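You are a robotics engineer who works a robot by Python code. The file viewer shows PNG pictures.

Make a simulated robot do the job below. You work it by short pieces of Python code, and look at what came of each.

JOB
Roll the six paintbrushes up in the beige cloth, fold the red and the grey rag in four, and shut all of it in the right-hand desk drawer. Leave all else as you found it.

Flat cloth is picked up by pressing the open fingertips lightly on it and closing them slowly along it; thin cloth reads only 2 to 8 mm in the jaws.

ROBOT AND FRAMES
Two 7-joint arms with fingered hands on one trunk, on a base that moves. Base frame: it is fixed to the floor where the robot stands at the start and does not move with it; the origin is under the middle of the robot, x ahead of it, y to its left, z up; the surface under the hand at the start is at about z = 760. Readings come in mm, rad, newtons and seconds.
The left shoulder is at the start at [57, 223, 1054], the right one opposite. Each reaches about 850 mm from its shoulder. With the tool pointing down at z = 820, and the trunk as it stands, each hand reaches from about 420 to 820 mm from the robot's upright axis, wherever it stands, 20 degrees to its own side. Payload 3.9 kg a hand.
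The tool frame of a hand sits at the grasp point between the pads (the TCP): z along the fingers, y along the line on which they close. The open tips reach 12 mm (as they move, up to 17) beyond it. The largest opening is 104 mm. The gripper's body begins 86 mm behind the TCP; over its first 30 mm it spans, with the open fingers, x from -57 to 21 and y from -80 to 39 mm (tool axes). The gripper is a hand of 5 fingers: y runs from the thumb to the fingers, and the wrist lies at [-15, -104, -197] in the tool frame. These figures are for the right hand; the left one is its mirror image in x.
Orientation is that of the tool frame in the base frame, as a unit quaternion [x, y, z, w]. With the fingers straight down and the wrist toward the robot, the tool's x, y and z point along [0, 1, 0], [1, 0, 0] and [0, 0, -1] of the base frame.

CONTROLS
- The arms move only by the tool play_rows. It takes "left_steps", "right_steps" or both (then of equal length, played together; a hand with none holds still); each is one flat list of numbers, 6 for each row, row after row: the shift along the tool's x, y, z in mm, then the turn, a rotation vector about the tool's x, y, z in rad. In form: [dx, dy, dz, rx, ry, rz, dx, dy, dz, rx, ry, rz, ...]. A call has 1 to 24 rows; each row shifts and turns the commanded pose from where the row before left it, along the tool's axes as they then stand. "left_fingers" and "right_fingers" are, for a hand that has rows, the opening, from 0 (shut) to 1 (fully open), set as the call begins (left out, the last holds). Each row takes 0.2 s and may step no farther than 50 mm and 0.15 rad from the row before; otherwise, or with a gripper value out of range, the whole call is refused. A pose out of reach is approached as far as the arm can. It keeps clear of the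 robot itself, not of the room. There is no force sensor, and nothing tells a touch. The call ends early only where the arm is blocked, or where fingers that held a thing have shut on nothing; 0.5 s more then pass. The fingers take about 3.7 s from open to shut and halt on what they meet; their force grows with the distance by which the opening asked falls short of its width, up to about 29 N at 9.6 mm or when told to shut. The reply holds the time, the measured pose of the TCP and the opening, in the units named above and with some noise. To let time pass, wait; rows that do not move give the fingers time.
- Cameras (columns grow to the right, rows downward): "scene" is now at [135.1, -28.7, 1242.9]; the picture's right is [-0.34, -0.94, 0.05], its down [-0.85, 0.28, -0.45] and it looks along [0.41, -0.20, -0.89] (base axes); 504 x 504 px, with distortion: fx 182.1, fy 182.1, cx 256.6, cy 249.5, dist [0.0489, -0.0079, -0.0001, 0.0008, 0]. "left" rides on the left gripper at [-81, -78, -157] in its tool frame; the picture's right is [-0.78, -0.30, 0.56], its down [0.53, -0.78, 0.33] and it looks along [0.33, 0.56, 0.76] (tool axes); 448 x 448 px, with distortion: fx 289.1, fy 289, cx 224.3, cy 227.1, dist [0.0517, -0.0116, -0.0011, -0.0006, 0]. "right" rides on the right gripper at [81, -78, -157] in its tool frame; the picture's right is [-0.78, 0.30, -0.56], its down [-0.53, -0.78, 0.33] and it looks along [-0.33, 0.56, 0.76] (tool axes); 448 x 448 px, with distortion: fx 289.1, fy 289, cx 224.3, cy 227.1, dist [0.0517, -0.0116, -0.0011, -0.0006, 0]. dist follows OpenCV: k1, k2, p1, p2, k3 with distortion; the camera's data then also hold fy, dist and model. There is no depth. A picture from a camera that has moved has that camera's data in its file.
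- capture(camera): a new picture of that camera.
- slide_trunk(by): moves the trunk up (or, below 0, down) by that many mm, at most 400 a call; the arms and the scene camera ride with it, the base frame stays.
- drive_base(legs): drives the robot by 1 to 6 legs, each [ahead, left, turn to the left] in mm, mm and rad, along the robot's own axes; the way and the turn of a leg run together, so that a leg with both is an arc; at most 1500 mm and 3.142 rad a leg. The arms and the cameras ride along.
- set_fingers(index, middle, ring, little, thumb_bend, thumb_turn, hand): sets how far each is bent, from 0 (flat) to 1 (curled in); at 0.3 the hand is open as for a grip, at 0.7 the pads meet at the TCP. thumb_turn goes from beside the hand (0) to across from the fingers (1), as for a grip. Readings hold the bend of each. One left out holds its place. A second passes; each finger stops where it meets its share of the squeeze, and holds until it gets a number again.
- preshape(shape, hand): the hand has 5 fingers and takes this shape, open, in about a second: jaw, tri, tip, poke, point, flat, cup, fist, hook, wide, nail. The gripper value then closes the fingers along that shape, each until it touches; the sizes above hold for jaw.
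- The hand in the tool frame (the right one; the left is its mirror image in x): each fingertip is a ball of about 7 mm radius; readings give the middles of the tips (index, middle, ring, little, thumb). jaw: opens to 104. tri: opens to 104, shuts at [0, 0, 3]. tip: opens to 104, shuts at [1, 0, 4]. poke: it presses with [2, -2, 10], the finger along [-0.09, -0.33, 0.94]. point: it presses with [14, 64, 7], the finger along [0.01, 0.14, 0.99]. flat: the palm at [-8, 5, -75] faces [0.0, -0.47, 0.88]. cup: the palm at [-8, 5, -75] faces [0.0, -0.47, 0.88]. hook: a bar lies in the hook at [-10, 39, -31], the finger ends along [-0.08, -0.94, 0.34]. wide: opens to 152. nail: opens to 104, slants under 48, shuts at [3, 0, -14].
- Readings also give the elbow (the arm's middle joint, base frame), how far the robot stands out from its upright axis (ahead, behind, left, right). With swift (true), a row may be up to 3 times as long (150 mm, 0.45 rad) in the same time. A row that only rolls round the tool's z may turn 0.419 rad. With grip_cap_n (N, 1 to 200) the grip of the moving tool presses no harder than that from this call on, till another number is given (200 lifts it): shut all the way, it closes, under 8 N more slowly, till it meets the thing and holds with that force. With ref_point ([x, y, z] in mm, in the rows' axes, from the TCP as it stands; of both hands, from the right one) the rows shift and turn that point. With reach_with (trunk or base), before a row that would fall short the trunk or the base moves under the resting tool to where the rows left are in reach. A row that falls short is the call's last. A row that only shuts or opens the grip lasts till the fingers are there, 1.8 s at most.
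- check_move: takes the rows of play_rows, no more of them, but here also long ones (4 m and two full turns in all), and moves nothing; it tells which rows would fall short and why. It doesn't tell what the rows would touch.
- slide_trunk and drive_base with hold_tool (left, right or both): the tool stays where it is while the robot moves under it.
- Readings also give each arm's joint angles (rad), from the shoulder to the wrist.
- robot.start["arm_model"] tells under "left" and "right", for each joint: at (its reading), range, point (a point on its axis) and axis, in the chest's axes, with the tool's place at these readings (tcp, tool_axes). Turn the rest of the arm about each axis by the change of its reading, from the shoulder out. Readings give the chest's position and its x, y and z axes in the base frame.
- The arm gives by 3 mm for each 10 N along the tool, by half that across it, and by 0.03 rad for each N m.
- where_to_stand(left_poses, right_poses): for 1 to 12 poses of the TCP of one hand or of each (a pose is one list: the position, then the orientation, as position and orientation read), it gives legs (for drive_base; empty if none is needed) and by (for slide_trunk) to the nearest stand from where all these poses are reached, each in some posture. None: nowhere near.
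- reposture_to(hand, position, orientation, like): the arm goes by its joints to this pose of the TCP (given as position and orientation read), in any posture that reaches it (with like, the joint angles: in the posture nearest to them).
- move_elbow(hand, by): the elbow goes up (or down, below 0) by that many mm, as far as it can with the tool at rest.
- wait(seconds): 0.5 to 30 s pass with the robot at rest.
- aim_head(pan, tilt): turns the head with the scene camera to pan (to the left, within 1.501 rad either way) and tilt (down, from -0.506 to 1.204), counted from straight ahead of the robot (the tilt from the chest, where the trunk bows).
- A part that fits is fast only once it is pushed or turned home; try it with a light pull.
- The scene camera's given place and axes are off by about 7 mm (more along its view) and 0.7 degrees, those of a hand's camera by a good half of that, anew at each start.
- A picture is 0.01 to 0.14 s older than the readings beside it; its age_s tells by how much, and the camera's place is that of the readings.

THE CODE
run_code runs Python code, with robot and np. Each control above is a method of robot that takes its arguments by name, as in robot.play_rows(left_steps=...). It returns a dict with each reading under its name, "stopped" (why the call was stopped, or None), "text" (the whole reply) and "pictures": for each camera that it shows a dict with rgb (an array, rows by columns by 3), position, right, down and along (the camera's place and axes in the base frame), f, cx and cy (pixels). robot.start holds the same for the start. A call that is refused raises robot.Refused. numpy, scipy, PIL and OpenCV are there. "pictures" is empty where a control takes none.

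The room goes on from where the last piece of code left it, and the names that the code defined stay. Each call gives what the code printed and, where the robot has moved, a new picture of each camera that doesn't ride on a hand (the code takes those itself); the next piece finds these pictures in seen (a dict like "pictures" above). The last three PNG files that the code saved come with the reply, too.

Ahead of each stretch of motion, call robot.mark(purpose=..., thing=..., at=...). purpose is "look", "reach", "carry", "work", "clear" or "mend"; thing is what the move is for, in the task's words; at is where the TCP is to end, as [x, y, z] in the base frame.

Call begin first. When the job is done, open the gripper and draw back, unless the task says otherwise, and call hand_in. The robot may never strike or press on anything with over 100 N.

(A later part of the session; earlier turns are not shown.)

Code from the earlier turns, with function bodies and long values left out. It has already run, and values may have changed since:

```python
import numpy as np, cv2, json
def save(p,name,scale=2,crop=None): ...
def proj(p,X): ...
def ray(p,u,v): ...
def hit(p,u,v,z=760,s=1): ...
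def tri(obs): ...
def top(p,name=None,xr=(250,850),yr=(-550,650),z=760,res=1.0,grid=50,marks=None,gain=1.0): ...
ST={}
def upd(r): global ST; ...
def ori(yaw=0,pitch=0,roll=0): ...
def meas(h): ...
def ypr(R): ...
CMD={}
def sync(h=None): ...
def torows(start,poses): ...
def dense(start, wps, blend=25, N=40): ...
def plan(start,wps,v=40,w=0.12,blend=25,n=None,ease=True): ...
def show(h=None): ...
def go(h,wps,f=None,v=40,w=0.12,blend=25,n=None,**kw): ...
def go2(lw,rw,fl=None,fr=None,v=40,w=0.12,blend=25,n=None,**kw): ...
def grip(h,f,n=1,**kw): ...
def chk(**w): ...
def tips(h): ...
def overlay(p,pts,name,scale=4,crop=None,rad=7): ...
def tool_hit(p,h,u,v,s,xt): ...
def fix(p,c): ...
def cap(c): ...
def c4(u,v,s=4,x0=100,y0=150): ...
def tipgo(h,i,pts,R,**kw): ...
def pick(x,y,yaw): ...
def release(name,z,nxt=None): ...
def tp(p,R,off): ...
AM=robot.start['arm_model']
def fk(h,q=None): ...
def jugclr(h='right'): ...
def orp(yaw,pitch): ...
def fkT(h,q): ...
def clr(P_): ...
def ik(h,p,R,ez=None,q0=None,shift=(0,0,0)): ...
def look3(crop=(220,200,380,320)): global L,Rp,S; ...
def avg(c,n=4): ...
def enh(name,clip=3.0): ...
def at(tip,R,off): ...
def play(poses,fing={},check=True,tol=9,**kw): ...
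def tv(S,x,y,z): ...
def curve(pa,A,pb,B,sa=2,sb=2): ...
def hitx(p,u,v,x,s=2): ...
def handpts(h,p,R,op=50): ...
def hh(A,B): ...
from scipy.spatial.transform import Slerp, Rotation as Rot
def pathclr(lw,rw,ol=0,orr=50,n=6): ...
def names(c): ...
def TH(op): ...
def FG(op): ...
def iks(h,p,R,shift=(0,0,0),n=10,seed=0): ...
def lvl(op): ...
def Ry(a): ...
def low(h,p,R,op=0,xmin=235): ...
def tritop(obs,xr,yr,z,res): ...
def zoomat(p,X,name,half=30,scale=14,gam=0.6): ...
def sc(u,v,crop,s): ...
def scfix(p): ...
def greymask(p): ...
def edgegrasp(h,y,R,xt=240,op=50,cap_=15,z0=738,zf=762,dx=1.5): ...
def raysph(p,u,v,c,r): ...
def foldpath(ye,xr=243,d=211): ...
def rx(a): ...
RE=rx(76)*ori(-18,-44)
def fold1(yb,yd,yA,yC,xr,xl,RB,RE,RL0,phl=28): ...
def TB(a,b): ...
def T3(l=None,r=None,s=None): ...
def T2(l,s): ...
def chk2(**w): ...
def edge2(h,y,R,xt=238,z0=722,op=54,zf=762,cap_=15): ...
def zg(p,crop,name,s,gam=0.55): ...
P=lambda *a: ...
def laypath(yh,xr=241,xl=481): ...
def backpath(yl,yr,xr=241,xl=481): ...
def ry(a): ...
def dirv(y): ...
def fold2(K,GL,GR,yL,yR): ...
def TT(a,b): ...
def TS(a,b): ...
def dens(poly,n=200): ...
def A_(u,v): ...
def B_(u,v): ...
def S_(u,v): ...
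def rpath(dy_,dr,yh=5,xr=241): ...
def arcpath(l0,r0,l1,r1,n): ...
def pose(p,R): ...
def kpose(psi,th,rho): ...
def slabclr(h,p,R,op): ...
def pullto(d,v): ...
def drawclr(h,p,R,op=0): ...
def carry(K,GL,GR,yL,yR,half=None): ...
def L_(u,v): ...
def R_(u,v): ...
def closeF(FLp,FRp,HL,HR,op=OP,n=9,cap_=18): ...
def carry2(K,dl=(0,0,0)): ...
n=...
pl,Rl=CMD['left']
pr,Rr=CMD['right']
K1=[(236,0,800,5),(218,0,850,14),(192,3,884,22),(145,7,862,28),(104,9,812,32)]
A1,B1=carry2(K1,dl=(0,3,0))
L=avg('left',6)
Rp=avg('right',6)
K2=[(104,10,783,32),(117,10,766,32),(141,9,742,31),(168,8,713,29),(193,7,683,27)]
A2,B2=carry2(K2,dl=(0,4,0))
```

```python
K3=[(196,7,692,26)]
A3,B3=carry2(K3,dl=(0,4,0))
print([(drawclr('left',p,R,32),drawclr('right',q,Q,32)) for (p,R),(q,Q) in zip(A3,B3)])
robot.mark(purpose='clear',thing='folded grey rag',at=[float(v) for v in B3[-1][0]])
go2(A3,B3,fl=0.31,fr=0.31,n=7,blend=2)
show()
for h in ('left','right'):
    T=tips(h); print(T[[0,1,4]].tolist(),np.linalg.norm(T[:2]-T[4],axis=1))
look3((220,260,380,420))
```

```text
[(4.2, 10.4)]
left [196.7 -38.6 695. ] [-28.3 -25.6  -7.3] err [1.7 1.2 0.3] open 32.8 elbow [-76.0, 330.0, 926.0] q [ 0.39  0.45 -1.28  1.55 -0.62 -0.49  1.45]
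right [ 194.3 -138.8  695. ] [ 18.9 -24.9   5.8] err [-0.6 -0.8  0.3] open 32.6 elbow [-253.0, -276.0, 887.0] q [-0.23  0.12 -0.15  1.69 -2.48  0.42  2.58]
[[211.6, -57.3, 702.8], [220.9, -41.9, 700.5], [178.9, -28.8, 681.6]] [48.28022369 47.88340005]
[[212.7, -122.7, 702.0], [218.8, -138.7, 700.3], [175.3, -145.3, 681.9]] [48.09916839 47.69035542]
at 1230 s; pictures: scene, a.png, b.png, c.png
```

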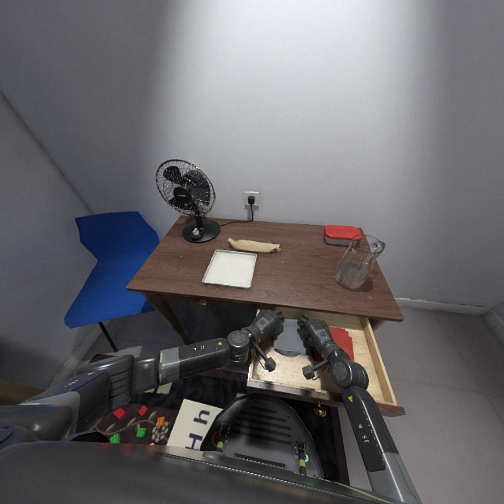

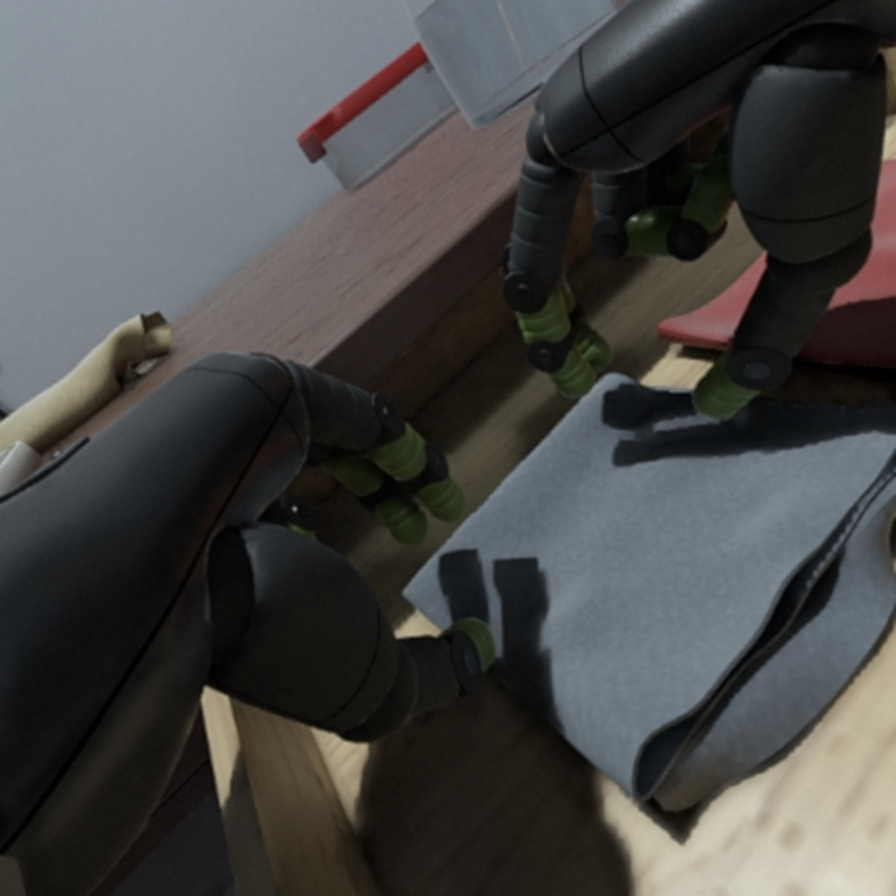

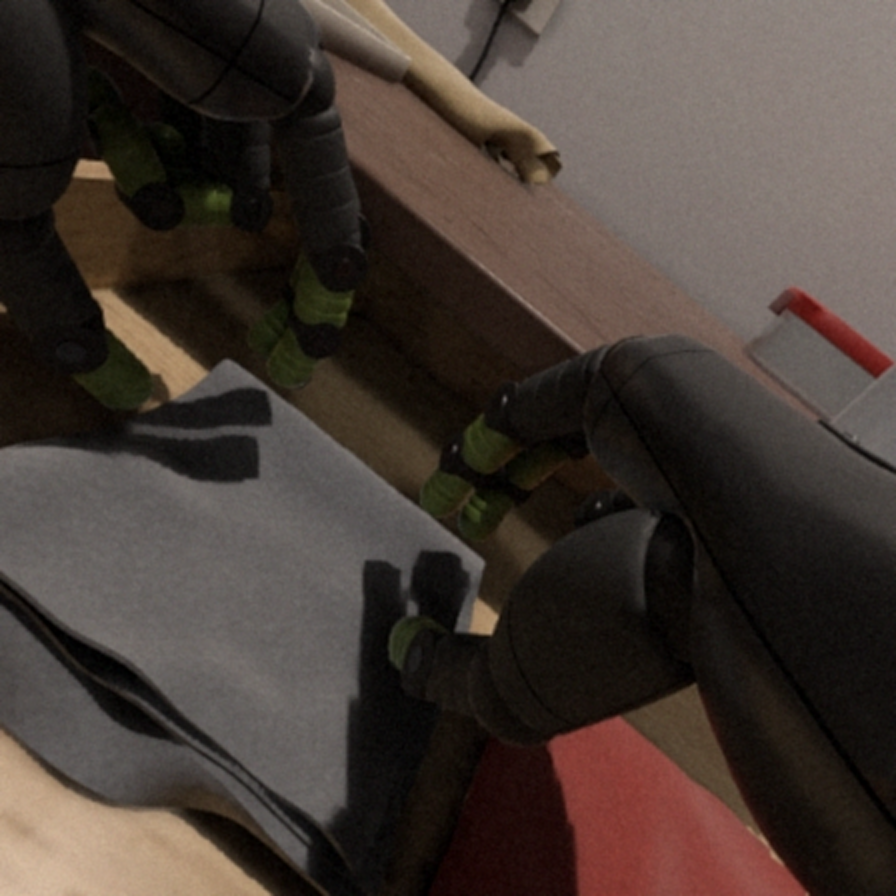

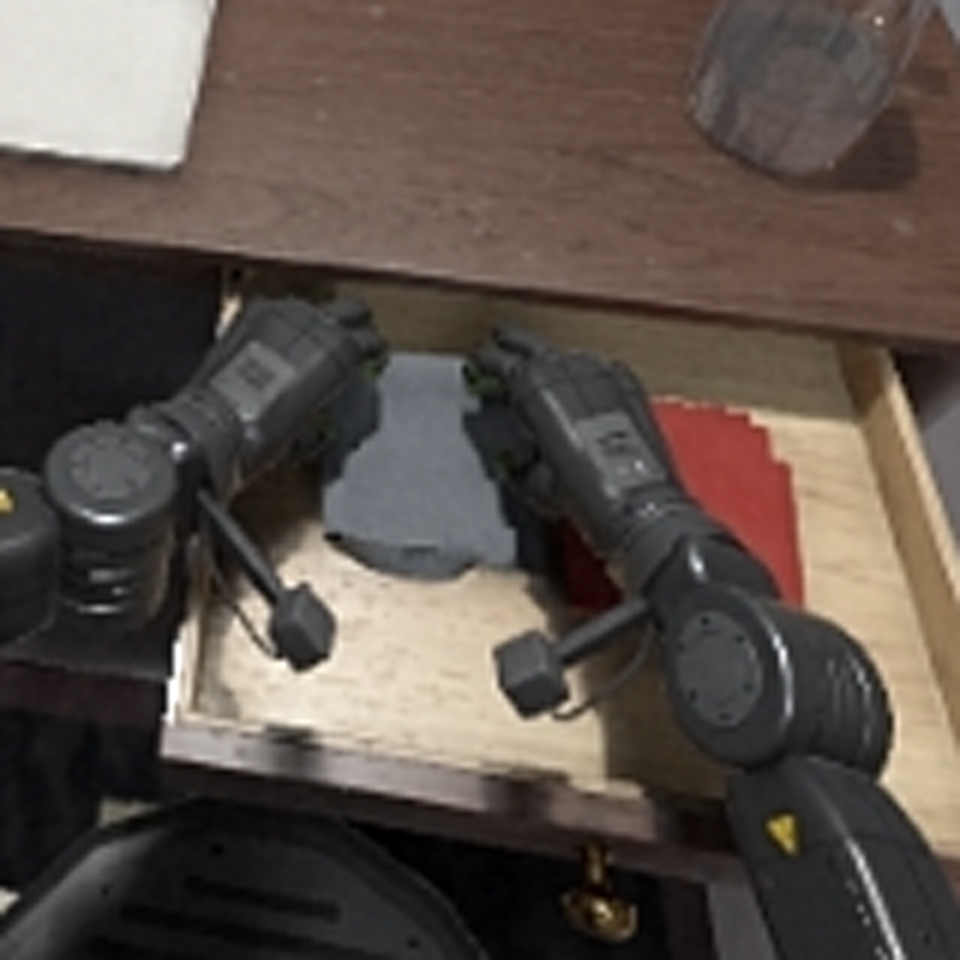

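```python
print(ST['text'][:2500] if 'text' in ST else ST.keys())
for pit in (-8,-15,-22):
    Rl=ori(-10,pit); Rr=ori(8,pit)
    r=robot.where_to_stand(left_poses=[pose(P(570,225,776),Rl)],right_poses=[pose(P(567,0,776),Rr)])
    print(pit,r['text'][:300])
S=avg('scene',8); top(S,'c.png',(480,660),(-80,320),778,0.3,20)
```

```text
dict_keys(['stopped', 't', 'left_position', 'left_orientation', 'left_opening', 'left_shape', 'left_bend', 'left_fingertips', 'left_joint angles', 'left_elbow', 'right_position', 'right_orientation', 'right_opening', 'right_shape', 'right_bend', 'right_fingertips', 'right_joint angles', 'right_elbow', 'trunk travel left (down, up)', 'robot x, y, heading', 'stands out', 'chest position', 'chest axes', 'head pan, tilt', "left joints allow a turn about the tool's z of", 'stopped in row 4 (left hand)', "right joints allow a turn about the tool's z of", 'right hand out of reach, approached as far as the arm can', 'stopped in row 5 (right hand)', 'stopped in row 9 (right hand)'])
-8 legs: [[150.0, 75.0, 0.0]]
by: -100.0
-15 legs: [[150.0, 75.0, 0.0]]
by: -100.0
-22 legs: [[75.0, 0.0, 0.0]]
by: -200.0
at 1230 s; pictures: scene, c.png
```

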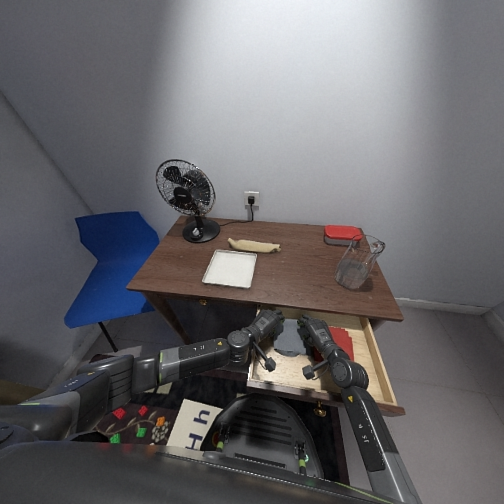

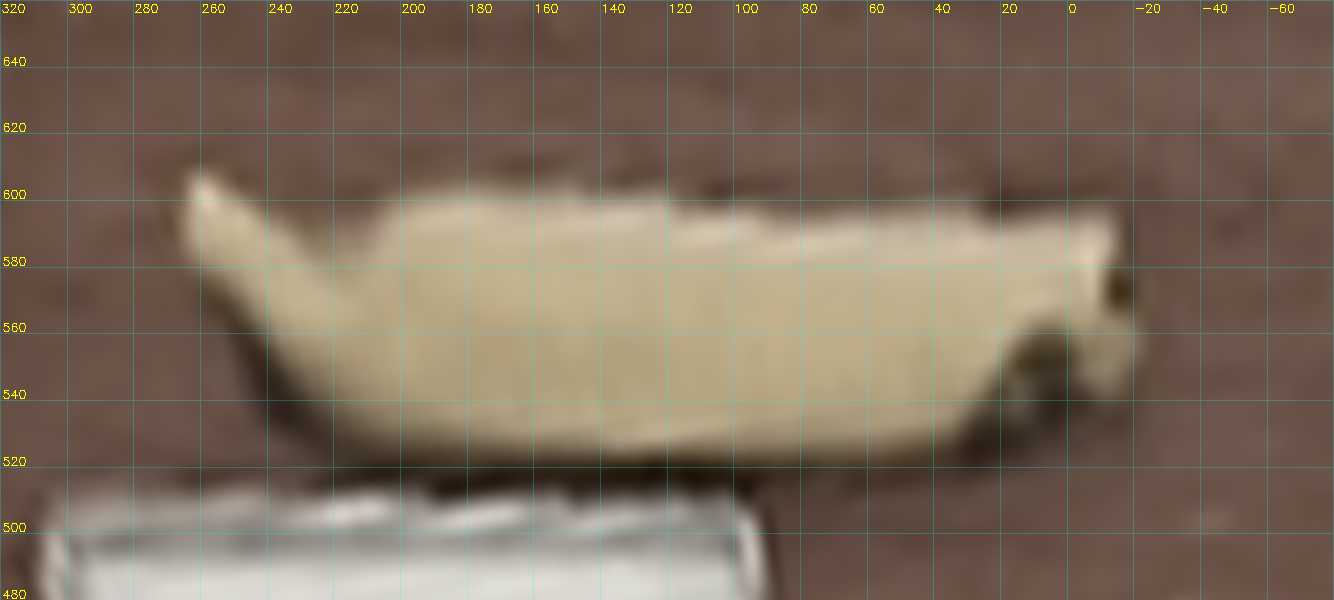

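```python
print(ST['stands out'],ST['robot x, y, heading'],ST['chest position'],ST['trunk travel left (down, up)'])
def wr(h,p,R): return np.array(p)+R.apply([-15 if h=='right' else 15,-104,-197])
for dx,dz in ((80,0),(80,-75),(80,-150),(60,-150),(100,0),(100,-75)):
  for pit in (-8,-15,-22):
    o=[]
    for h,p,R,sy in (('left',P(570,225,776),ori(-10,pit),223),('right',P(567,0,776),ori(10,pit),-223)):
        q,e,P_=ik(h,p,R,shift=(dx,0,dz),q0=np.array([0.6,0.4,-1.2,1.0,-1.0,-0.5,1.8]) if h=='left' else np.array([0.3,0.3,-0.5,1.0,-2.2,0.1,2.5]))
        o.append((round(e,1),round(np.linalg.norm(wr(h,p,R)-P_[1])),np.round(q,2).tolist()))
    print(dx,dz,pit,o)
print(np.round(fkT('left',ST['left_joint angles'])[0]))
```

```text
[450.0, 360.0, 420.0, 320.0] [-207.3, -17.2, 0.002] [-233.0, -17.6, 1212.8] [-322.0, 70.0]
80 0 -8 [(np.float64(0.0), 609, [0.95, 0.33, -0.83, 0.67, 0.82, -0.59, 0.01]), (np.float64(47.8), 636, [1.14, -0.24, -0.21, 0.04, -2.85, 0.36, 2.99])]
80 0 -15 [(np.float64(0.0), 598, [1.39, 0.38, -2.36, 0.79, -0.02, -0.1, 2.21]), (np.float64(43.4), 625, [1.1, -0.25, -0.21, 0.04, -2.85, 0.22, 2.99])]
80 0 -22 [(np.float64(0.0), 591, [1.2, 0.5, -1.86, 0.85, -0.15, -0.19, 1.87]), (np.float64(40.6), 617, [1.06, -0.25, -0.22, 0.04, -2.85, 0.05, 2.99])]
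80 -75 -8 [(np.float64(0.0), 582, [1.01, 0.46, -0.9, 0.93, 0.8, -0.77, 0.18]), (np.float64(56.6), 611, [1.26, -0.25, -0.19, 0.04, -2.85, 0.52, 2.99])]
80 -75 -15 [(np.float64(0.0), 568, [1.14, 0.59, -1.34, 1.03, 0.83, -0.5, 0.55]), (np.float64(59.1), 596, [1.23, -0.26, -0.19, 0.04, -2.85, 0.37, 2.99])]
80 -75 -22 [(np.float64(0.0), 559, [1.43, 0.59, -2.04, 1.1, 0.17, -0.28, 1.71]), (np.float64(65.3), 586, [0.85, -0.16, -0.24, 0.72, -2.85, 0.51, 2.99])]
80 -150 -8 [(np.float64(0.0), 564, [1.08, 0.5, -0.83, 1.06, 0.79, -0.95, 0.21]), (np.float64(67.8), 594, [1.4, -0.25, -0.17, 0.04, -2.85, 0.68, 2.99])]
80 -150 -15 [(np.float64(0.0), 548, [1.12, 0.62, -1.08, 1.17, 0.81, -0.74, 0.42]), (np.float64(77.9), 576, [0.99, -0.16, -0.2, 0.78, -2.85, 0.85, 2.99])]
80 -150 -22 [(np.float64(0.0), 535, [1.67, 0.63, -2.19, 1.25, 0.43, -0.31, 1.58]), (np.float64(75.6), 563, [0.86, -0.14, -0.21, 0.96, -2.85, 0.76, 2.99])]
60 -150 -8 [(np.float64(0.0), 584, [1.1, 0.41, -0.75, 0.91, 0.77, -0.94, 0.1]), (np.float64(58.9), 612, [1.39, -0.25, -0.17, 0.04, -2.85, 0.65, 2.99])]
60 -150 -15 [(np.float64(0.0), 567, [1.11, 0.53, -0.97, 1.04, 0.82, -0.75, 0.29]), (np.float64(62.1), 595, [1.37, -0.25, -0.17, 0.04, -2.85, 0.52, 2.99])]
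60 -150 -22 [(np.float64(0.0), 554, [1.74, 0.5, -2.42, 1.13, 0.24, -0.2, 1.99]), (np.float64(70.0), 581, [0.97, -0.16, -0.21, 0.76, -2.85, 0.67, 2.99])]
100 0 -8 [(np.float64(0.0), 591, [0.96, 0.46, -1.07, 0.85, 0.84, -0.57, 0.25]), (np.float64(50.9), 619, [1.13, -0.25, -0.21, 0.04, -2.85, 0.37, 2.99])]
100 0 -15 [(np.float64(0.0), 580, [1.39, 0.47, -2.24, 0.94, 0.12, -0.19, 1.94]), (np.float64(50.4), 608, [1.09, -0.25, -0.21, 0.04, -2.85, 0.22, 2.99])]
100 0 -22 [(np.float64(0.0), 574, [1.17, 0.57, -1.79, 0.99, -0.1, -0.26, 1.76]), (np.float64(30.3), 600, [1.05, -0.34, 0.08, 0.04, -1.36, -0.2, 1.18])]
100 -75 -8 [(np.float64(0.0), 563, [1.01, 0.55, -1.02, 1.07, 0.81, -0.76, 0.33]), (np.float64(65.9), 593, [1.26, -0.25, -0.19, 0.04, -2.85, 0.54, 2.99])]
100 -75 -15 [(np.float64(0.0), 550, [1.27, 0.66, -1.64, 1.16, 0.74, -0.44, 0.87]), (np.float64(73.8), 579, [0.85, -0.15, -0.23, 0.79, -2.85, 0.7, 2.99])]
100 -75 -22 [(np.float64(0.0), 540, [1.37, 0.67, -1.9, 1.22, 0.2, -0.35, 1.56]), (np.float64(70.9), 568, [0.74, -0.14, -0.24, 0.92, -2.85, 0.59, 2.99])]
[[-188.  138. 1207.]
 [-188.  207. 1207.]
 [-156.  250. 1124.]
 [ -73.  331.  925.]
 [ -26.  258.  880.]
 [  62.   82.  818.]
 [ 102.   54.  793.]
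 [ 199.  -38.  688.]]
at 1230 s; pictures: none, as the robot has not moved
```

```python
print(np.round(AM['right']['range'],2).tolist())
def bestik(h,p,R,shift,n=10):
    rg=np.array(AM[h]['range']); rs=np.random.default_rng(0); out=[]
    for i in range(n):
        q0=np.array([rs.uniform(.3,1.4),rs.uniform(0,.7),rs.uniform(-2,-.3),rs.uniform(.6,1.4),rs.uniform(-2.4,1.2),rs.uniform(-.6,.2),rs.uniform(-.3,2.4)])
        q,e,P_=ik(h,p,R,q0=q0,shift=shift); out.append((e,q,P_))
    return min(out,key=lambda a:a[0])
for dx,dz in ((80,0),(80,-75),(80,-150),(100,0)):
  for yaw,pit in ((10,-8),(10,-15),(20,-15),(10,-22),(20,-22)):
    p,R=P(567,0,776),ori(yaw,pit)
    e,q,P_=bestik('right',p,R,(dx,0,dz),5)
    print(dx,dz,yaw,pit,round(e,1),round(np.linalg.norm(wr('right',p,R)-(np.array([-188,-242,1207])+[dx,0,dz]))),np.round(q,2).tolist())
```

```text
[[-1.15, 2.97], [-0.4, 2.57], [-2.57, 2.57], [0.03, 2.51], [-2.86, 2.86], [-2.01, 2.01], [-3.0, 3.0]]
80 0 10 -8 4.3 637 [1.1, -0.33, 0.18, 0.13, -0.58, -0.45, 0.33]
80 0 10 -15 0.0 626 [1.2, -0.13, -1.91, 0.43, 0.68, -0.41, 1.22]
80 0 20 -15 0.0 626 [0.92, -0.3, 0.06, 0.42, -0.06, -0.44, -0.21]
80 0 10 -22 0.0 618 [0.8, -0.33, -0.0, 0.56, -0.52, -0.36, 0.32]
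80 0 20 -22 0.0 618 [1.15, -0.01, -1.78, 0.56, 0.21, -0.26, 1.42]
80 -75 10 -8 0.0 612 [0.96, -0.39, 0.12, 0.65, -0.39, -0.81, 0.09]
80 -75 10 -15 0.0 597 [1.38, 0.02, -1.91, 0.8, 0.69, -0.59, 1.29]
80 -75 20 -15 0.0 598 [0.85, -0.31, -0.01, 0.8, -0.06, -0.75, -0.18]
80 -75 10 -22 0.0 587 [0.74, -0.35, -0.06, 0.9, -0.34, -0.63, 0.15]
80 -75 20 -22 0.0 587 [1.33, 0.12, -1.85, 0.89, 0.39, -0.43, 1.37]
80 -150 10 -8 0.0 595 [0.99, -0.39, 0.03, 0.83, -0.31, -1.03, 0.08]
80 -150 10 -15 0.0 577 [0.88, -0.39, -0.01, 0.97, -0.31, -0.95, 0.07]
80 -150 20 -15 0.0 578 [0.89, -0.35, 0.02, 0.97, -0.1, -0.96, -0.19]
80 -150 10 -22 0.0 564 [0.78, -0.39, -0.04, 1.07, -0.32, -0.84, 0.06]
80 -150 20 -22 0.0 564 [1.5, 0.18, -1.9, 1.07, 0.58, -0.52, 1.31]
100 0 10 -8 0.0 620 [0.89, -0.37, 0.12, 0.53, -0.44, -0.63, 0.16]
100 0 10 -15 0.0 609 [0.76, -0.36, 0.01, 0.68, -0.41, -0.55, 0.18]
100 0 20 -15 0.0 609 [1.25, 0.01, -1.99, 0.68, 0.63, -0.33, 1.26]
100 0 10 -22 0.0 601 [0.68, -0.32, -0.08, 0.76, -0.44, -0.44, 0.27]
100 0 20 -22 0.0 601 [1.13, 0.08, -1.74, 0.76, 0.11, -0.37, 1.47]
at 1230 s; pictures: none, as the robot has not moved
```

```python
print(robot.start['chest position'],robot.start['chest axes'],robot.start.get('trunk travel left (down, up)'))
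for yaw,pit in ((10,-15),(20,-15),(30,-15),(20,-22),(30,-22),(20,-30),(10,-30)):
    Rl=ori(-8,pit); Rr=ori(yaw,pit)
    r=robot.where_to_stand(left_poses=[pose(P(570,228,778),Rl)],right_poses=[pose(P(567,0,778),Rr)])
    r2=robot.where_to_stand(right_poses=[pose(P(567,0,778),Rr)]); r3=robot.where_to_stand(left_poses=[pose(P(570,228,778),Rl)])
    print(yaw,pit,r['text'].replace('\n',' '),'| R',r2['text'].replace('\n',' '),'| L',r3['text'].replace('\n',' '))
```

```text
[13.0, -1.8, 1065.8] [[0.9873, 0.0002, -0.1588], [0.0, 1.0, 0.0017], [0.1588, -0.0017, 0.9873]] [-178.0, 214.0]
10 -15 legs: [[150.0, 75.0, 0.0]] by: -100.0 | R legs: [[150.0, 75.0, 0.0]] by: -100.0 | L legs: [] by: -300.0
20 -15 legs: [[150.0, 75.0, 0.0]] by: -100.0 | R legs: [[150.0, 75.0, 0.0]] by: -100.0 | L legs: [] by: -300.0
30 -15 legs: [[150.0, 75.0, 0.0]] by: -100.0 | R legs: [[150.0, 75.0, 0.0]] by: -100.0 | L legs: [] by: -300.0
20 -22 legs: [[75.0, 0.0, 0.0]] by: -200.0 | R legs: [[75.0, 0.0, 0.0]] by: -200.0 | L legs: [] by: -300.0
30 -22 legs: [[75.0, 0.0, 0.0]] by: -200.0 | R legs: [[75.0, 0.0, 0.0]] by: -200.0 | L legs: [] by: -300.0
20 -30 legs: [] by: -300.0 | R legs: [] by: -300.0 | L legs: [] by: -300.0
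10 -30 legs: [] by: -300.0 | R legs: [] by: -300.0 | L legs: [] by: -300.0
at 1230 s; pictures: scene
```

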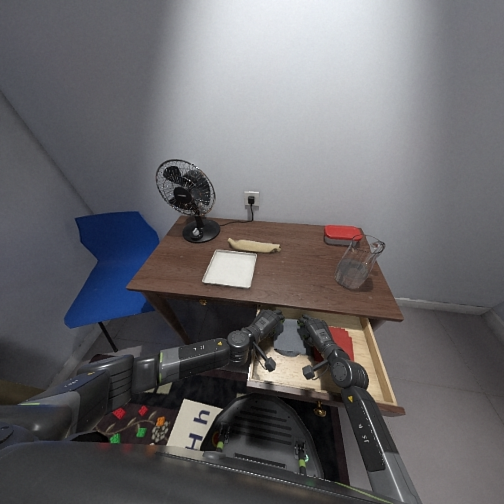

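```python
A4,B4=carry2([(182,7,735,25),(178,10,795,22)],dl=(0,4,0))
GL=ori(-6,-20); GR=ori(14,-20)
lw=A4+[(P(290,90,850),ori(-18,-24,-3)),(P(440,225,850),GL)]
rw=B4+[(P(290,-80,850),ori(17,-24,3)),(P(435,-15,850),GR)]
print(chk2(left=lw,right=rw)); print(min(pathclr(lw,rw,32,32)))
for h,w in (('left',lw),('right',rw)):
    ps=plan(CMD[h],w,[14,24,35,35],0.12,25)
    print(len(ps),[drawclr(h,p,R,32) for p,R in ps])
```

```text
right hand would fall short: row 3, 4 (row 3: the arm would meet the robot's body; short by 58.0 mm and 0.035 rad; another posture of the arm reaches the last pose; with reach_with the robot looks for a place from which the rows a
44
18 [6.4, 10.9, 18.0, 25.0, 31.4, 42.5, 49.2, 53.9, 54.0, 56.3, 65.5, 70.8, 71.3, 71.5, 71.7, 72.0, 72.2, 72.3]
15 [12.7, 17.5, 24.8, 31.1, 35.7, 46.6, 51.5, 54.8, 58.0, 68.8, 71.2, 71.5, 71.9, 72.2, 72.3]
at 1230 s; pictures: scene
```

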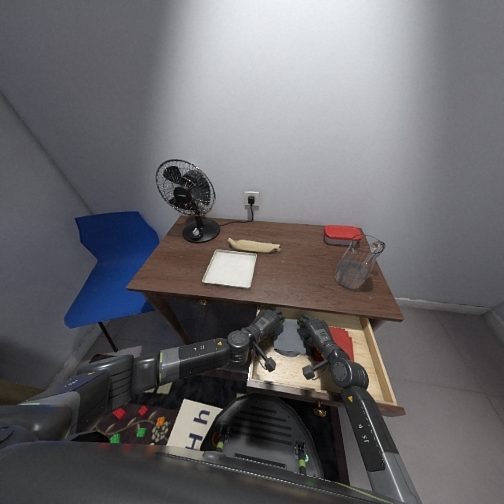

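```python
def chkfull(**w):
    a={h+'_steps':torows(CMD[h],[(np.asarray(p,float),R) for p,R in ws]) for h,ws in w.items()}
    return robot.check_move(**a)
for mid in (ori(17,-24,3),ori(20,-45,0),ori(35,-35,0),ori(35,-25,0),ori(20,-35,-15),ori(0,-35,0),ori(40,-20,-10)):
  for ym in (-80,-130):
    rw=B4+[(P(290,ym,850),mid),(P(435,-15,850),GR)]
    print(np.round(mid.as_rotvec(),2),ym,chk2(right=rw)[:150])
r=chkfull(right=B4+[(P(200,-135,850),B4[-1][1])]); print(r)
```

```text
[1.7  2.33 0.54] -80 right hand would fall short: row 3, 4 (row 3: the arm would meet the robot's body; short by 58.0 mm and 0.052 rad; another posture of the arm reaches 
[1.7  2.33 0.54] -130 right hand would fall short: row 3, 4 (row 3: joint 5 at its end (1 is at the shoulder); short by 7.0 mm and 0.0 rad; another posture of the arm reach
[1.47 2.09 0.87] -80 right hand would fall short: row 4 (row 4: the arm would meet the robot's body; short by 124.0 mm and 0.349 rad; another posture of the arm reaches th
[1.47 2.09 0.87] -130 right hand would fall short: row 4 (row 4: the arm would meet the robot's body; short by 119.0 mm and 0.297 rad; another posture of the arm reaches th
[1.27 2.45 0.77] -80 right hand would fall short: row 4 (row 4: joint 5, 7 at its end (1 is at the shoulder); short by 79.0 mm and 0.227 rad; another posture of the arm re
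[1.27 2.45 0.77] -130 right hand would fall short: row 4 (row 4: joint 5, 7 at its end (1 is at the shoulder); short by 81.0 mm and 0.192 rad; another posture of the arm re
[1.33 2.56 0.57] -80 right hand would fall short: row 4 (row 4: joint 5, 7 at its end (1 is at the shoulder); short by 89.0 mm and 0.227 rad; another posture of the arm re
[1.33 2.56 0.57] -130 right hand would fall short: row 4 (row 4: joint 5, 7 at its end (1 is at the shoulder); short by 90.0 mm and 0.192 rad; another posture of the arm re
[1.55 2.02 0.47] -80 right hand would fall short: row 3, 4 (row 3: the arm would meet the robot's body; short by 85.0 mm and 0.227 rad; another posture of the arm reaches 
[1.55 2.02 0.47] -130 right hand would fall short: row 3, 4 (row 3: the arm would meet the robot's body; short by 60.0 mm and 0.175 rad; another posture of the arm reaches 
[1.87 1.87 0.59] -80 right hand would fall short: row 3, 4 (row 3: the arm would meet the robot's body; short by 95.0 mm and 0.279 rad; another posture of the arm reaches 
[1.87 1.87 0.59] -130 right hand would fall short: row 3, 4 (row 3: the arm would meet the robot's body; short by 77.0 mm and 0.244 rad; another posture of the arm reaches 
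[1.23 2.53 0.35] -80 right hand would fall short: row 4 (row 4: joint 5, 7 at its end (1 is at the shoulder); short by 119.0 mm and 0.332 rad; another posture of the arm r
[1.23 2.53 0.35] -130 right hand would fall short: row 4 (row 4: joint 5, 7 at its end (1 is at the shoulder); short by 105.0 mm and 0.244 rad; another posture of the arm r
{'stopped': None, 'text': 'every row is in reach\nright fingertips at the last pose, as now bent (base frame): [[217.0, -121.0, 859.0], [223.0, -137.0, 857.0], [179.0, -175.0, 894.0], [180.0, -187.0, 898.0], [181.0, -143.0, 836.0]]', 'every row is in reach': '', 'right fingertips at the last pose, as now bent (base frame)': [[217.0, -121.0, 859.0], [223.0, -137.0, 857.0], [179.0, -175.0, 894.0], [180.0, -187.0, 898.0], [181.0, -143.0, 836.0]], 'pictures': {}}
at 1230 s; pictures: scene
```

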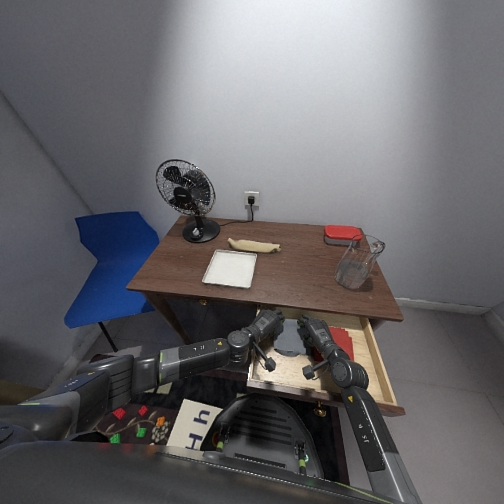

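```python
pS,RS=P(195,-140,860),B4[-1][1]
qS,e,P_=ik('right',pS,RS); print(np.round(qS,2),e)
pE=P(430,-30,865)
for q0 in ([0.8,0.2,-1.2,1.3,-0.3,-0.5,1.2],[0.5,0.0,-0.6,1.3,-0.6,-0.5,0.8],[1.0,0.4,-1.7,1.3,0,-0.5,1.5]):
    qE,e,P_=ik('right',pE,GR,q0=np.array(q0)); print(np.round(qE,2),round(e,1),np.round(P_[3]))
    for t in np.linspace(0,1,7):
        P_,T=fkT('right',qS*(1-t)+qE*t); print('   ',np.round(P_[7]),np.round(T[:,2],2),clr(P_),drawclr('right',P_[7],Rot.from_matrix(T),32))
```

```text
[-0.25  0.03 -0.05  2.23 -2.71  0.87  2.8 ] 0.001483889263168385
[ 0.97  0.29 -1.2   1.32  0.19 -0.85  0.98] 0.0 [  76. -315. 1028.]
    [ 195. -140.  860.] [ 0.42  0.24 -0.87] 253 102.2
    [239. -27. 954.] [ 0.57  0.57 -0.59] 234 167.7
    [ 266.   32. 1028.] [ 0.59  0.74 -0.33] 233 217.7
    [ 309.   59. 1051.] [ 0.62  0.75 -0.25] 232 208.9
    [ 366.   67. 1016.] [ 0.64  0.65 -0.4 ] 225 202.5
    [413.  42. 941.] [ 0.57  0.43 -0.7 ] 196 156.0
    [430. -30. 865.] [ 0.33  0.08 -0.94] 157 87.3
[ 0.68  0.06 -0.63  1.32  0.03 -0.9   0.46] 0.0 [  24. -248.  957.]
    [ 195. -140.  860.] [ 0.42  0.24 -0.87] 253 102.2
    [251. -67. 937.] [ 0.64  0.47 -0.61] 224 150.4
    [ 302.  -45. 1004.] [ 0.78  0.53 -0.35] 200 203.3
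    [ 360.  -50. 1027.] [ 0.86  0.43 -0.27] 178 189.3
    [416. -55. 997.] [ 0.85  0.3  -0.43] 162 186.4
    [445. -46. 932.] [ 0.67  0.2  -0.72] 158 146.9
    [430. -30. 865.] [ 0.33  0.08 -0.94] 162 87.3
[ 1.25  0.33 -1.66  1.32  0.28 -0.78  1.37] 0.0 [ 110. -325. 1100.]
    [ 195. -140.  860.] [ 0.42  0.24 -0.87] 253 102.2
    [228.   9. 971.] [ 0.51  0.65 -0.57] 248 186.5
    [ 225.   95. 1050.] [ 0.4   0.86 -0.31] 265 235.2
    [ 242.  144. 1066.] [ 0.33  0.91 -0.25] 270 229.4
    [ 293.  160. 1015.] [ 0.36  0.83 -0.43] 238 214.6
    [365. 109. 928.] [ 0.4   0.55 -0.73] 194 144.6
    [430. -30. 865.] [ 0.33  0.08 -0.94] 151 87.3
at 1230 s; pictures: none, as the robot has not moved
```

```python
for ps,pe in ((-38,-38),(-45,-40),(-45,-32)):
    pS,RS=P(190,-140,845),ori(20,ps,3)
    qS,e,P_=ik('right',pS,RS); print(ps,pe,np.round(qS,2),round(e,1))
    pE=P(425,-30,855)
    for q0 in ([0.5,0.0,-0.6,1.3,-0.6,-0.5,0.8],[0.6,0.2,-0.9,1.3,-0.8,-0.5,1.3]):
        qE,e,P_=ik('right',pE,ori(14,pe),q0=np.array(q0)); print('  ',np.round(qE,2),round(e,1),np.round(P_[3]))
        print('     ',[np.round(fkT('right',qS*(1-t)+qE*t)[0][7]).astype(int).tolist() for t in np.linspace(0,1,7)])
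```

```text
-38 -38 [-0.36  0.09 -0.08  2.15 -2.54  0.53  2.63] 0.0
   [ 0.51  0.1  -0.65  1.36 -0.38 -0.53  0.77] 0.0 [ -21. -261.  925.]
      [[190, -140, 845], [236, -91, 887], [281, -65, 920], [327, -53, 934], [370, -45, 924], [405, -37, 894], [425, -30, 855]]
   [ 0.67  0.26 -0.97  1.36 -0.44 -0.63  1.17] 0.0 [  15. -306.  958.]
      [[190, -140, 845], [235, -72, 897], [273, -29, 935], [313, -5, 949], [355, 6, 936], [394, 0, 900], [425, -30, 855]]
-45 -40 [-0.38  0.21 -0.16  2.09 -2.41  0.27  2.58] 0.0
   [ 0.49  0.09 -0.63  1.36 -0.44 -0.49  0.8 ] 0.0 [ -27. -257.  922.]
      [[190, -140, 845], [235, -111, 869], [281, -93, 887], [326, -80, 894], [368, -66, 888], [402, -49, 873], [425, -30, 855]]
   [ 0.64  0.25 -0.94  1.36 -0.52 -0.6   1.21] 0.0 [   9. -303.  953.]
      [[190, -140, 845], [234, -92, 877], [275, -59, 900], [316, -36, 908], [357, -21, 900], [394, -18, 880], [425, -30, 855]]
-45 -32 [-0.38  0.21 -0.16  2.09 -2.41  0.27  2.58] 0.0
   [ 0.57  0.12 -0.68  1.37 -0.21 -0.66  0.67] 0.0 [  -5. -264.  936.]
      [[190, -140, 845], [240, -110, 880], [290, -96, 903], [339, -86, 909], [381, -73, 899], [411, -53, 877], [425, -30, 855]]
   [ 0.74  0.27 -1.01  1.37 -0.22 -0.71  1.05] 0.0 [  31. -309.  973.]
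      [[190, -140, 845], [238, -89, 888], [282, -55, 916], [326, -33, 924], [368, -18, 911], [402, -15, 885], [425, -30, 855]]
at 1230 s; pictures: none, as the robot has not moved
```

```python
lw=A4+[(P(290,90,850),ori(-18,-24,-3)),(P(440,225,855),GL)]
rw=B4+[(P(200,-138,850),ori(20,-45,3))]
print(chk2(left=lw,right=rw))
n=16
pl=plan(CMD['left'],lw,[16,28,40,40],0.12,25,n); pr=plan(CMD['right'],rw,[14,16,16],0.06,25,n)
print([hh(handpts('left',*a,32),handpts('right',*b,32))[0] for a,b in zip(pl,pr)])
print([drawclr('left',*a,32) for a in pl]); print([drawclr('right',*a,32) for a in pr])
print([round(float(np.linalg.norm(pl[i+1][0]-pl[i][0]))) for i in range(n-1)])
qS,e,_=ik('right',*rw[-1]); pE=P(425,-30,860); RE=ori(14,-36)
qE,e,P_=ik('right',pE,RE,q0=np.array([0.6,0.2,-0.85,1.36,-0.4,-0.6,1.05])); print(np.round(qE,2),e)
print([(np.round(fkT('right',qS*(1-t)+qE*t)[0][7]).astype(int).tolist(),hh(handpts('left',*lw[-1],32),handpts('right',fkT('right',qS*(1-t)+qE*t)[0][7],Rot.from_matrix(fkT('right',qS*(1-t)+qE*t)[1]),32))[0]) for t in np.linspace(0,1,7)])
```

```text
Traceback (most recent call last):
  File "code437", line 3, in <module>
    print(chk2(left=lw,right=rw))
          ~~~~^^^^^^^^^^^^^^^^^^
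  File "code305", line 3, in chk2
    t=robot.check_move(**a)['text']; return t.split('\n')[0][:230]
      ~~~~~~~~~~~~~~~~^^^^^
Refused: give rows for one hand, or as many for the one as for the other
at 1230 s; pictures: none, as the robot has not moved
```

```python
n=16
pl=plan(CMD['left'],lw,[16,28,40,40],0.12,25,n); pr=plan(CMD['right'],rw,[14,16,16],0.06,25,n)
print(chk2(left=pl,right=pr))
print([hh(handpts('left',*a,32),handpts('right',*b,32))[0] for a,b in zip(pl,pr)])
print([drawclr('left',*a,32) for a in pl]); print([drawclr('right',*a,32) for a in pr])
print([round(float(np.linalg.norm(pl[i+1][0]-pl[i][0]))) for i in range(n-1)])
qS,e,_=ik('right',*rw[-1]); pE=P(425,-30,860); RE=ori(14,-36)
qE,e,P_=ik('right',pE,RE,q0=np.array([0.6,0.2,-0.85,1.36,-0.4,-0.6,1.05])); print(np.round(qE,2),e)
print([(np.round(fkT('right',qS*(1-t)+qE*t)[0][7]).astype(int).tolist(),hh(handpts('left',*lw[-1],32),handpts('right',fkT('right',qS*(1-t)+qE*t)[0][7],Rot.from_matrix(fkT('right',qS*(1-t)+qE*t)[1]),32))[0]) for t in np.linspace(0,1,7)])
```

```text
every row is in reach
[44, 45, 45, 48, 53, 65, 87, 112, 139, 170, 193, 208, 225, 246, 270, 283]
[6.7, 12.0, 20.1, 29.3, 38.0, 49.0, 53.0, 53.9, 57.5, 67.8, 71.9, 73.1, 74.3, 75.5, 76.7, 77.3]
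[12.2, 15.8, 20.8, 26.4, 30.8, 32.4, 35.4, 41.5, 48.8, 56.0, 62.9, 70.1, 77.6, 85.3, 87.3, 88.6]
[15, 15, 21, 27, 30, 38, 38, 38, 38, 38, 38, 38, 38, 38, 19]
[ 0.64  0.22 -0.88  1.38 -0.34 -0.64  1.  ] 0.0002708614915459569
[([200, -138, 850], 283), ([244, -92, 889], 221), ([287, -64, 917], 184), ([330, -46, 926], 169), ([370, -33, 916], 165), ([403, -26, 891], 128), ([425, -30, 860], 107)]
at 1230 s; pictures: scene
```

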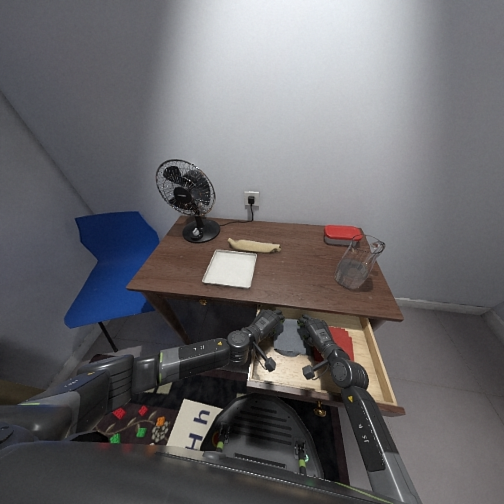

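```python
robot.mark(purpose='reach',thing='roll of paintbrushes in the beige cloth',at=[567.,0.,778.])
play({'left':pl,'right':pr})
show()
Rp=avg('right',4); save(Rp,'b.png',2)
S=avg('scene',6); top(S,'c.png',(-20,300),(-420,80),668,0.4,20)
r=upd(robot.reposture_to(hand='right',position=[float(v) for v in pE],orientation=[float(v) for v in RE.as_quat()],like=[float(v) for v in qE]))
CMD['right']=(pE,RE); show()
S=avg('scene',6); top(S,'a.png',(-20,300),(-420,80),668,0.4,20)
```

```text
left [441.3 225.8 856. ] [ -5.8 -20.   -0. ] err [1.3 0.8 1. ] open 32.6 elbow [26.0, 410.0, 1073.0] q [ 1.02  0.73 -1.31  1.35  0.36 -0.58  1.03]
right [ 200.  -140.   850.7] [ 19.4 -44.9   3.6] err [ 0.  -2.   0.7] open 32.5 elbow [-288.0, -298.0, 899.0] q [-0.34  0.18 -0.14  2.06 -2.39  0.3   2.55]
left [442.3 225.7 855.3] [ -5.8 -19.9  -0.1] err [2.3 0.7 0.3] open 32.6 elbow [26.0, 410.0, 1073.0] q [ 1.02  0.73 -1.31  1.36  0.36 -0.59  1.03]
right [425.1 -29.8 860. ] [ 14.2 -36.1  -0.3] err [0.1 0.2 0. ] open 32.5 elbow [9.0, -298.0, 955.0] q [ 0.65  0.22 -0.91  1.36 -0.36 -0.63  1.04]
at 1238 s; pictures: scene, b.png, c.png, a.png
```

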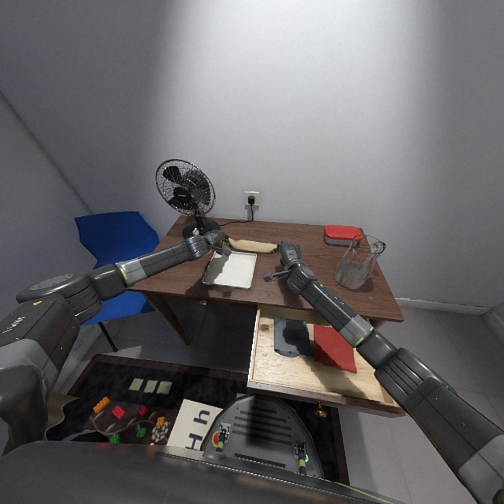

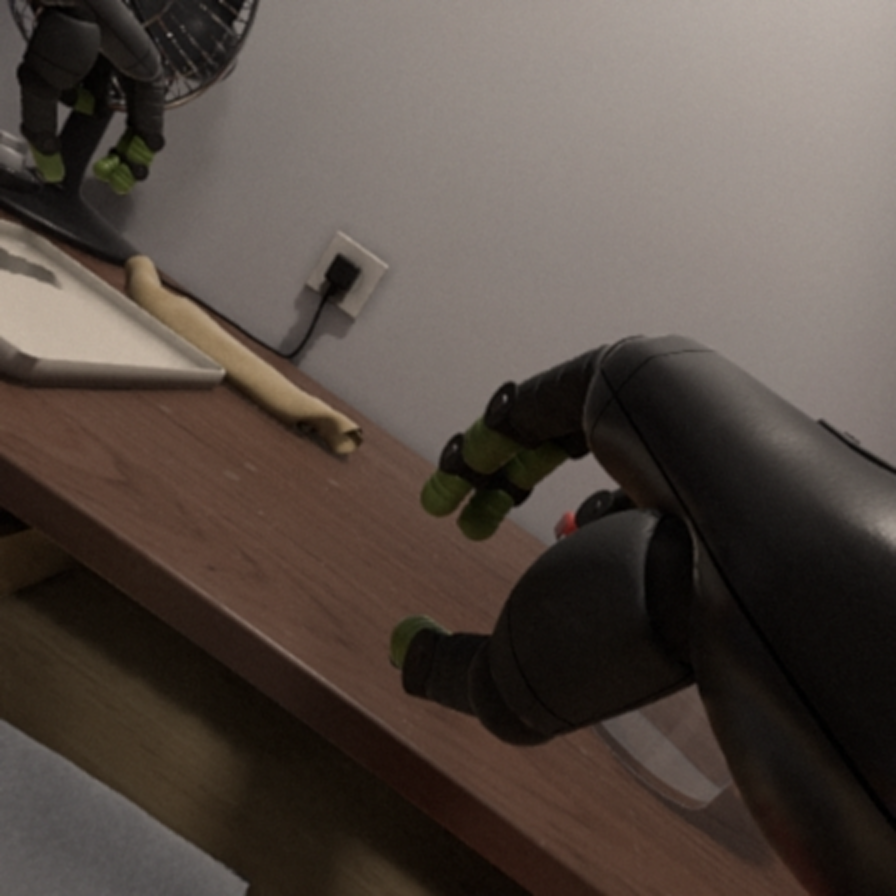

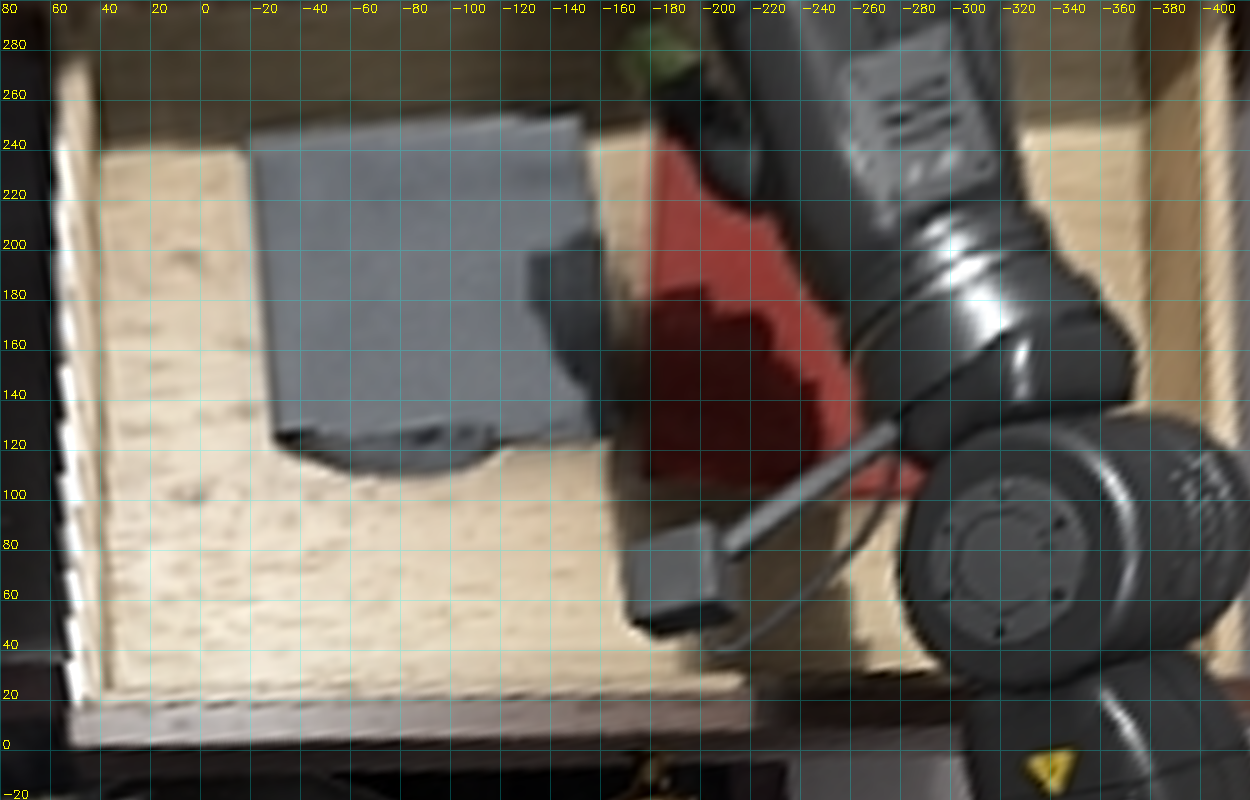

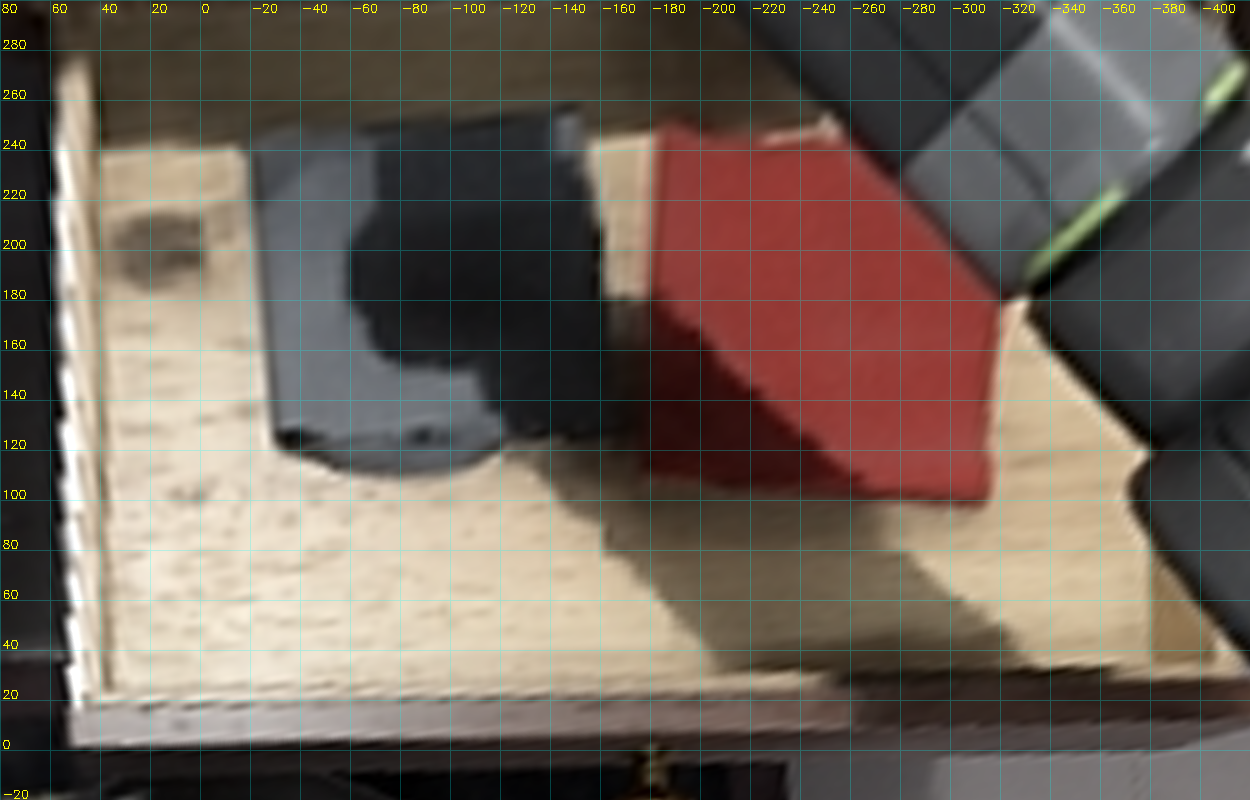

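```python
L=avg('left',6); Rp=avg('right',6); save(L,'a.png',2); save(Rp,'b.png',2)
print(chkfull(left=[(P(565,228,850),GL),(P(570,228,780),GL)],right=[(P(560,0,850),GR),(P(567,0,780),GR)])['text'][:900])
```

```text
left hand would fall short: row 1, 2 (row 1: the arm is stretched; short by 5.0 mm and 0.0 rad; the last pose is in reach with the trunk moved by -150.0 mm; with reach_with the robot looks for a place from which the rows are in reach)
right hand would fall short: row 1, 2 (row 1: the arm is stretched; short by 22.0 mm and 0.052 rad; the last pose is in reach with the trunk moved by -200.0 mm; with reach_with the robot looks for a place from which the rows are in reach)
left fingertips at the last pose, as now bent (base frame): [[593.0, 217.0, 785.0], [595.0, 235.0, 785.0], [548.0, 256.0, 831.0], [546.0, 267.0, 837.0], [550.0, 231.0, 770.0]]
right fingertips at the last pose, as now bent (base frame): [[587.0, 14.0, 784.0], [591.0, -2.0, 784.0], [548.0, -31.0, 830.0], [548.0, -42.0, 835.0], [546.0, -5.0, 769.0]]
at 1238 s; pictures: scene, a.png, b.png
```

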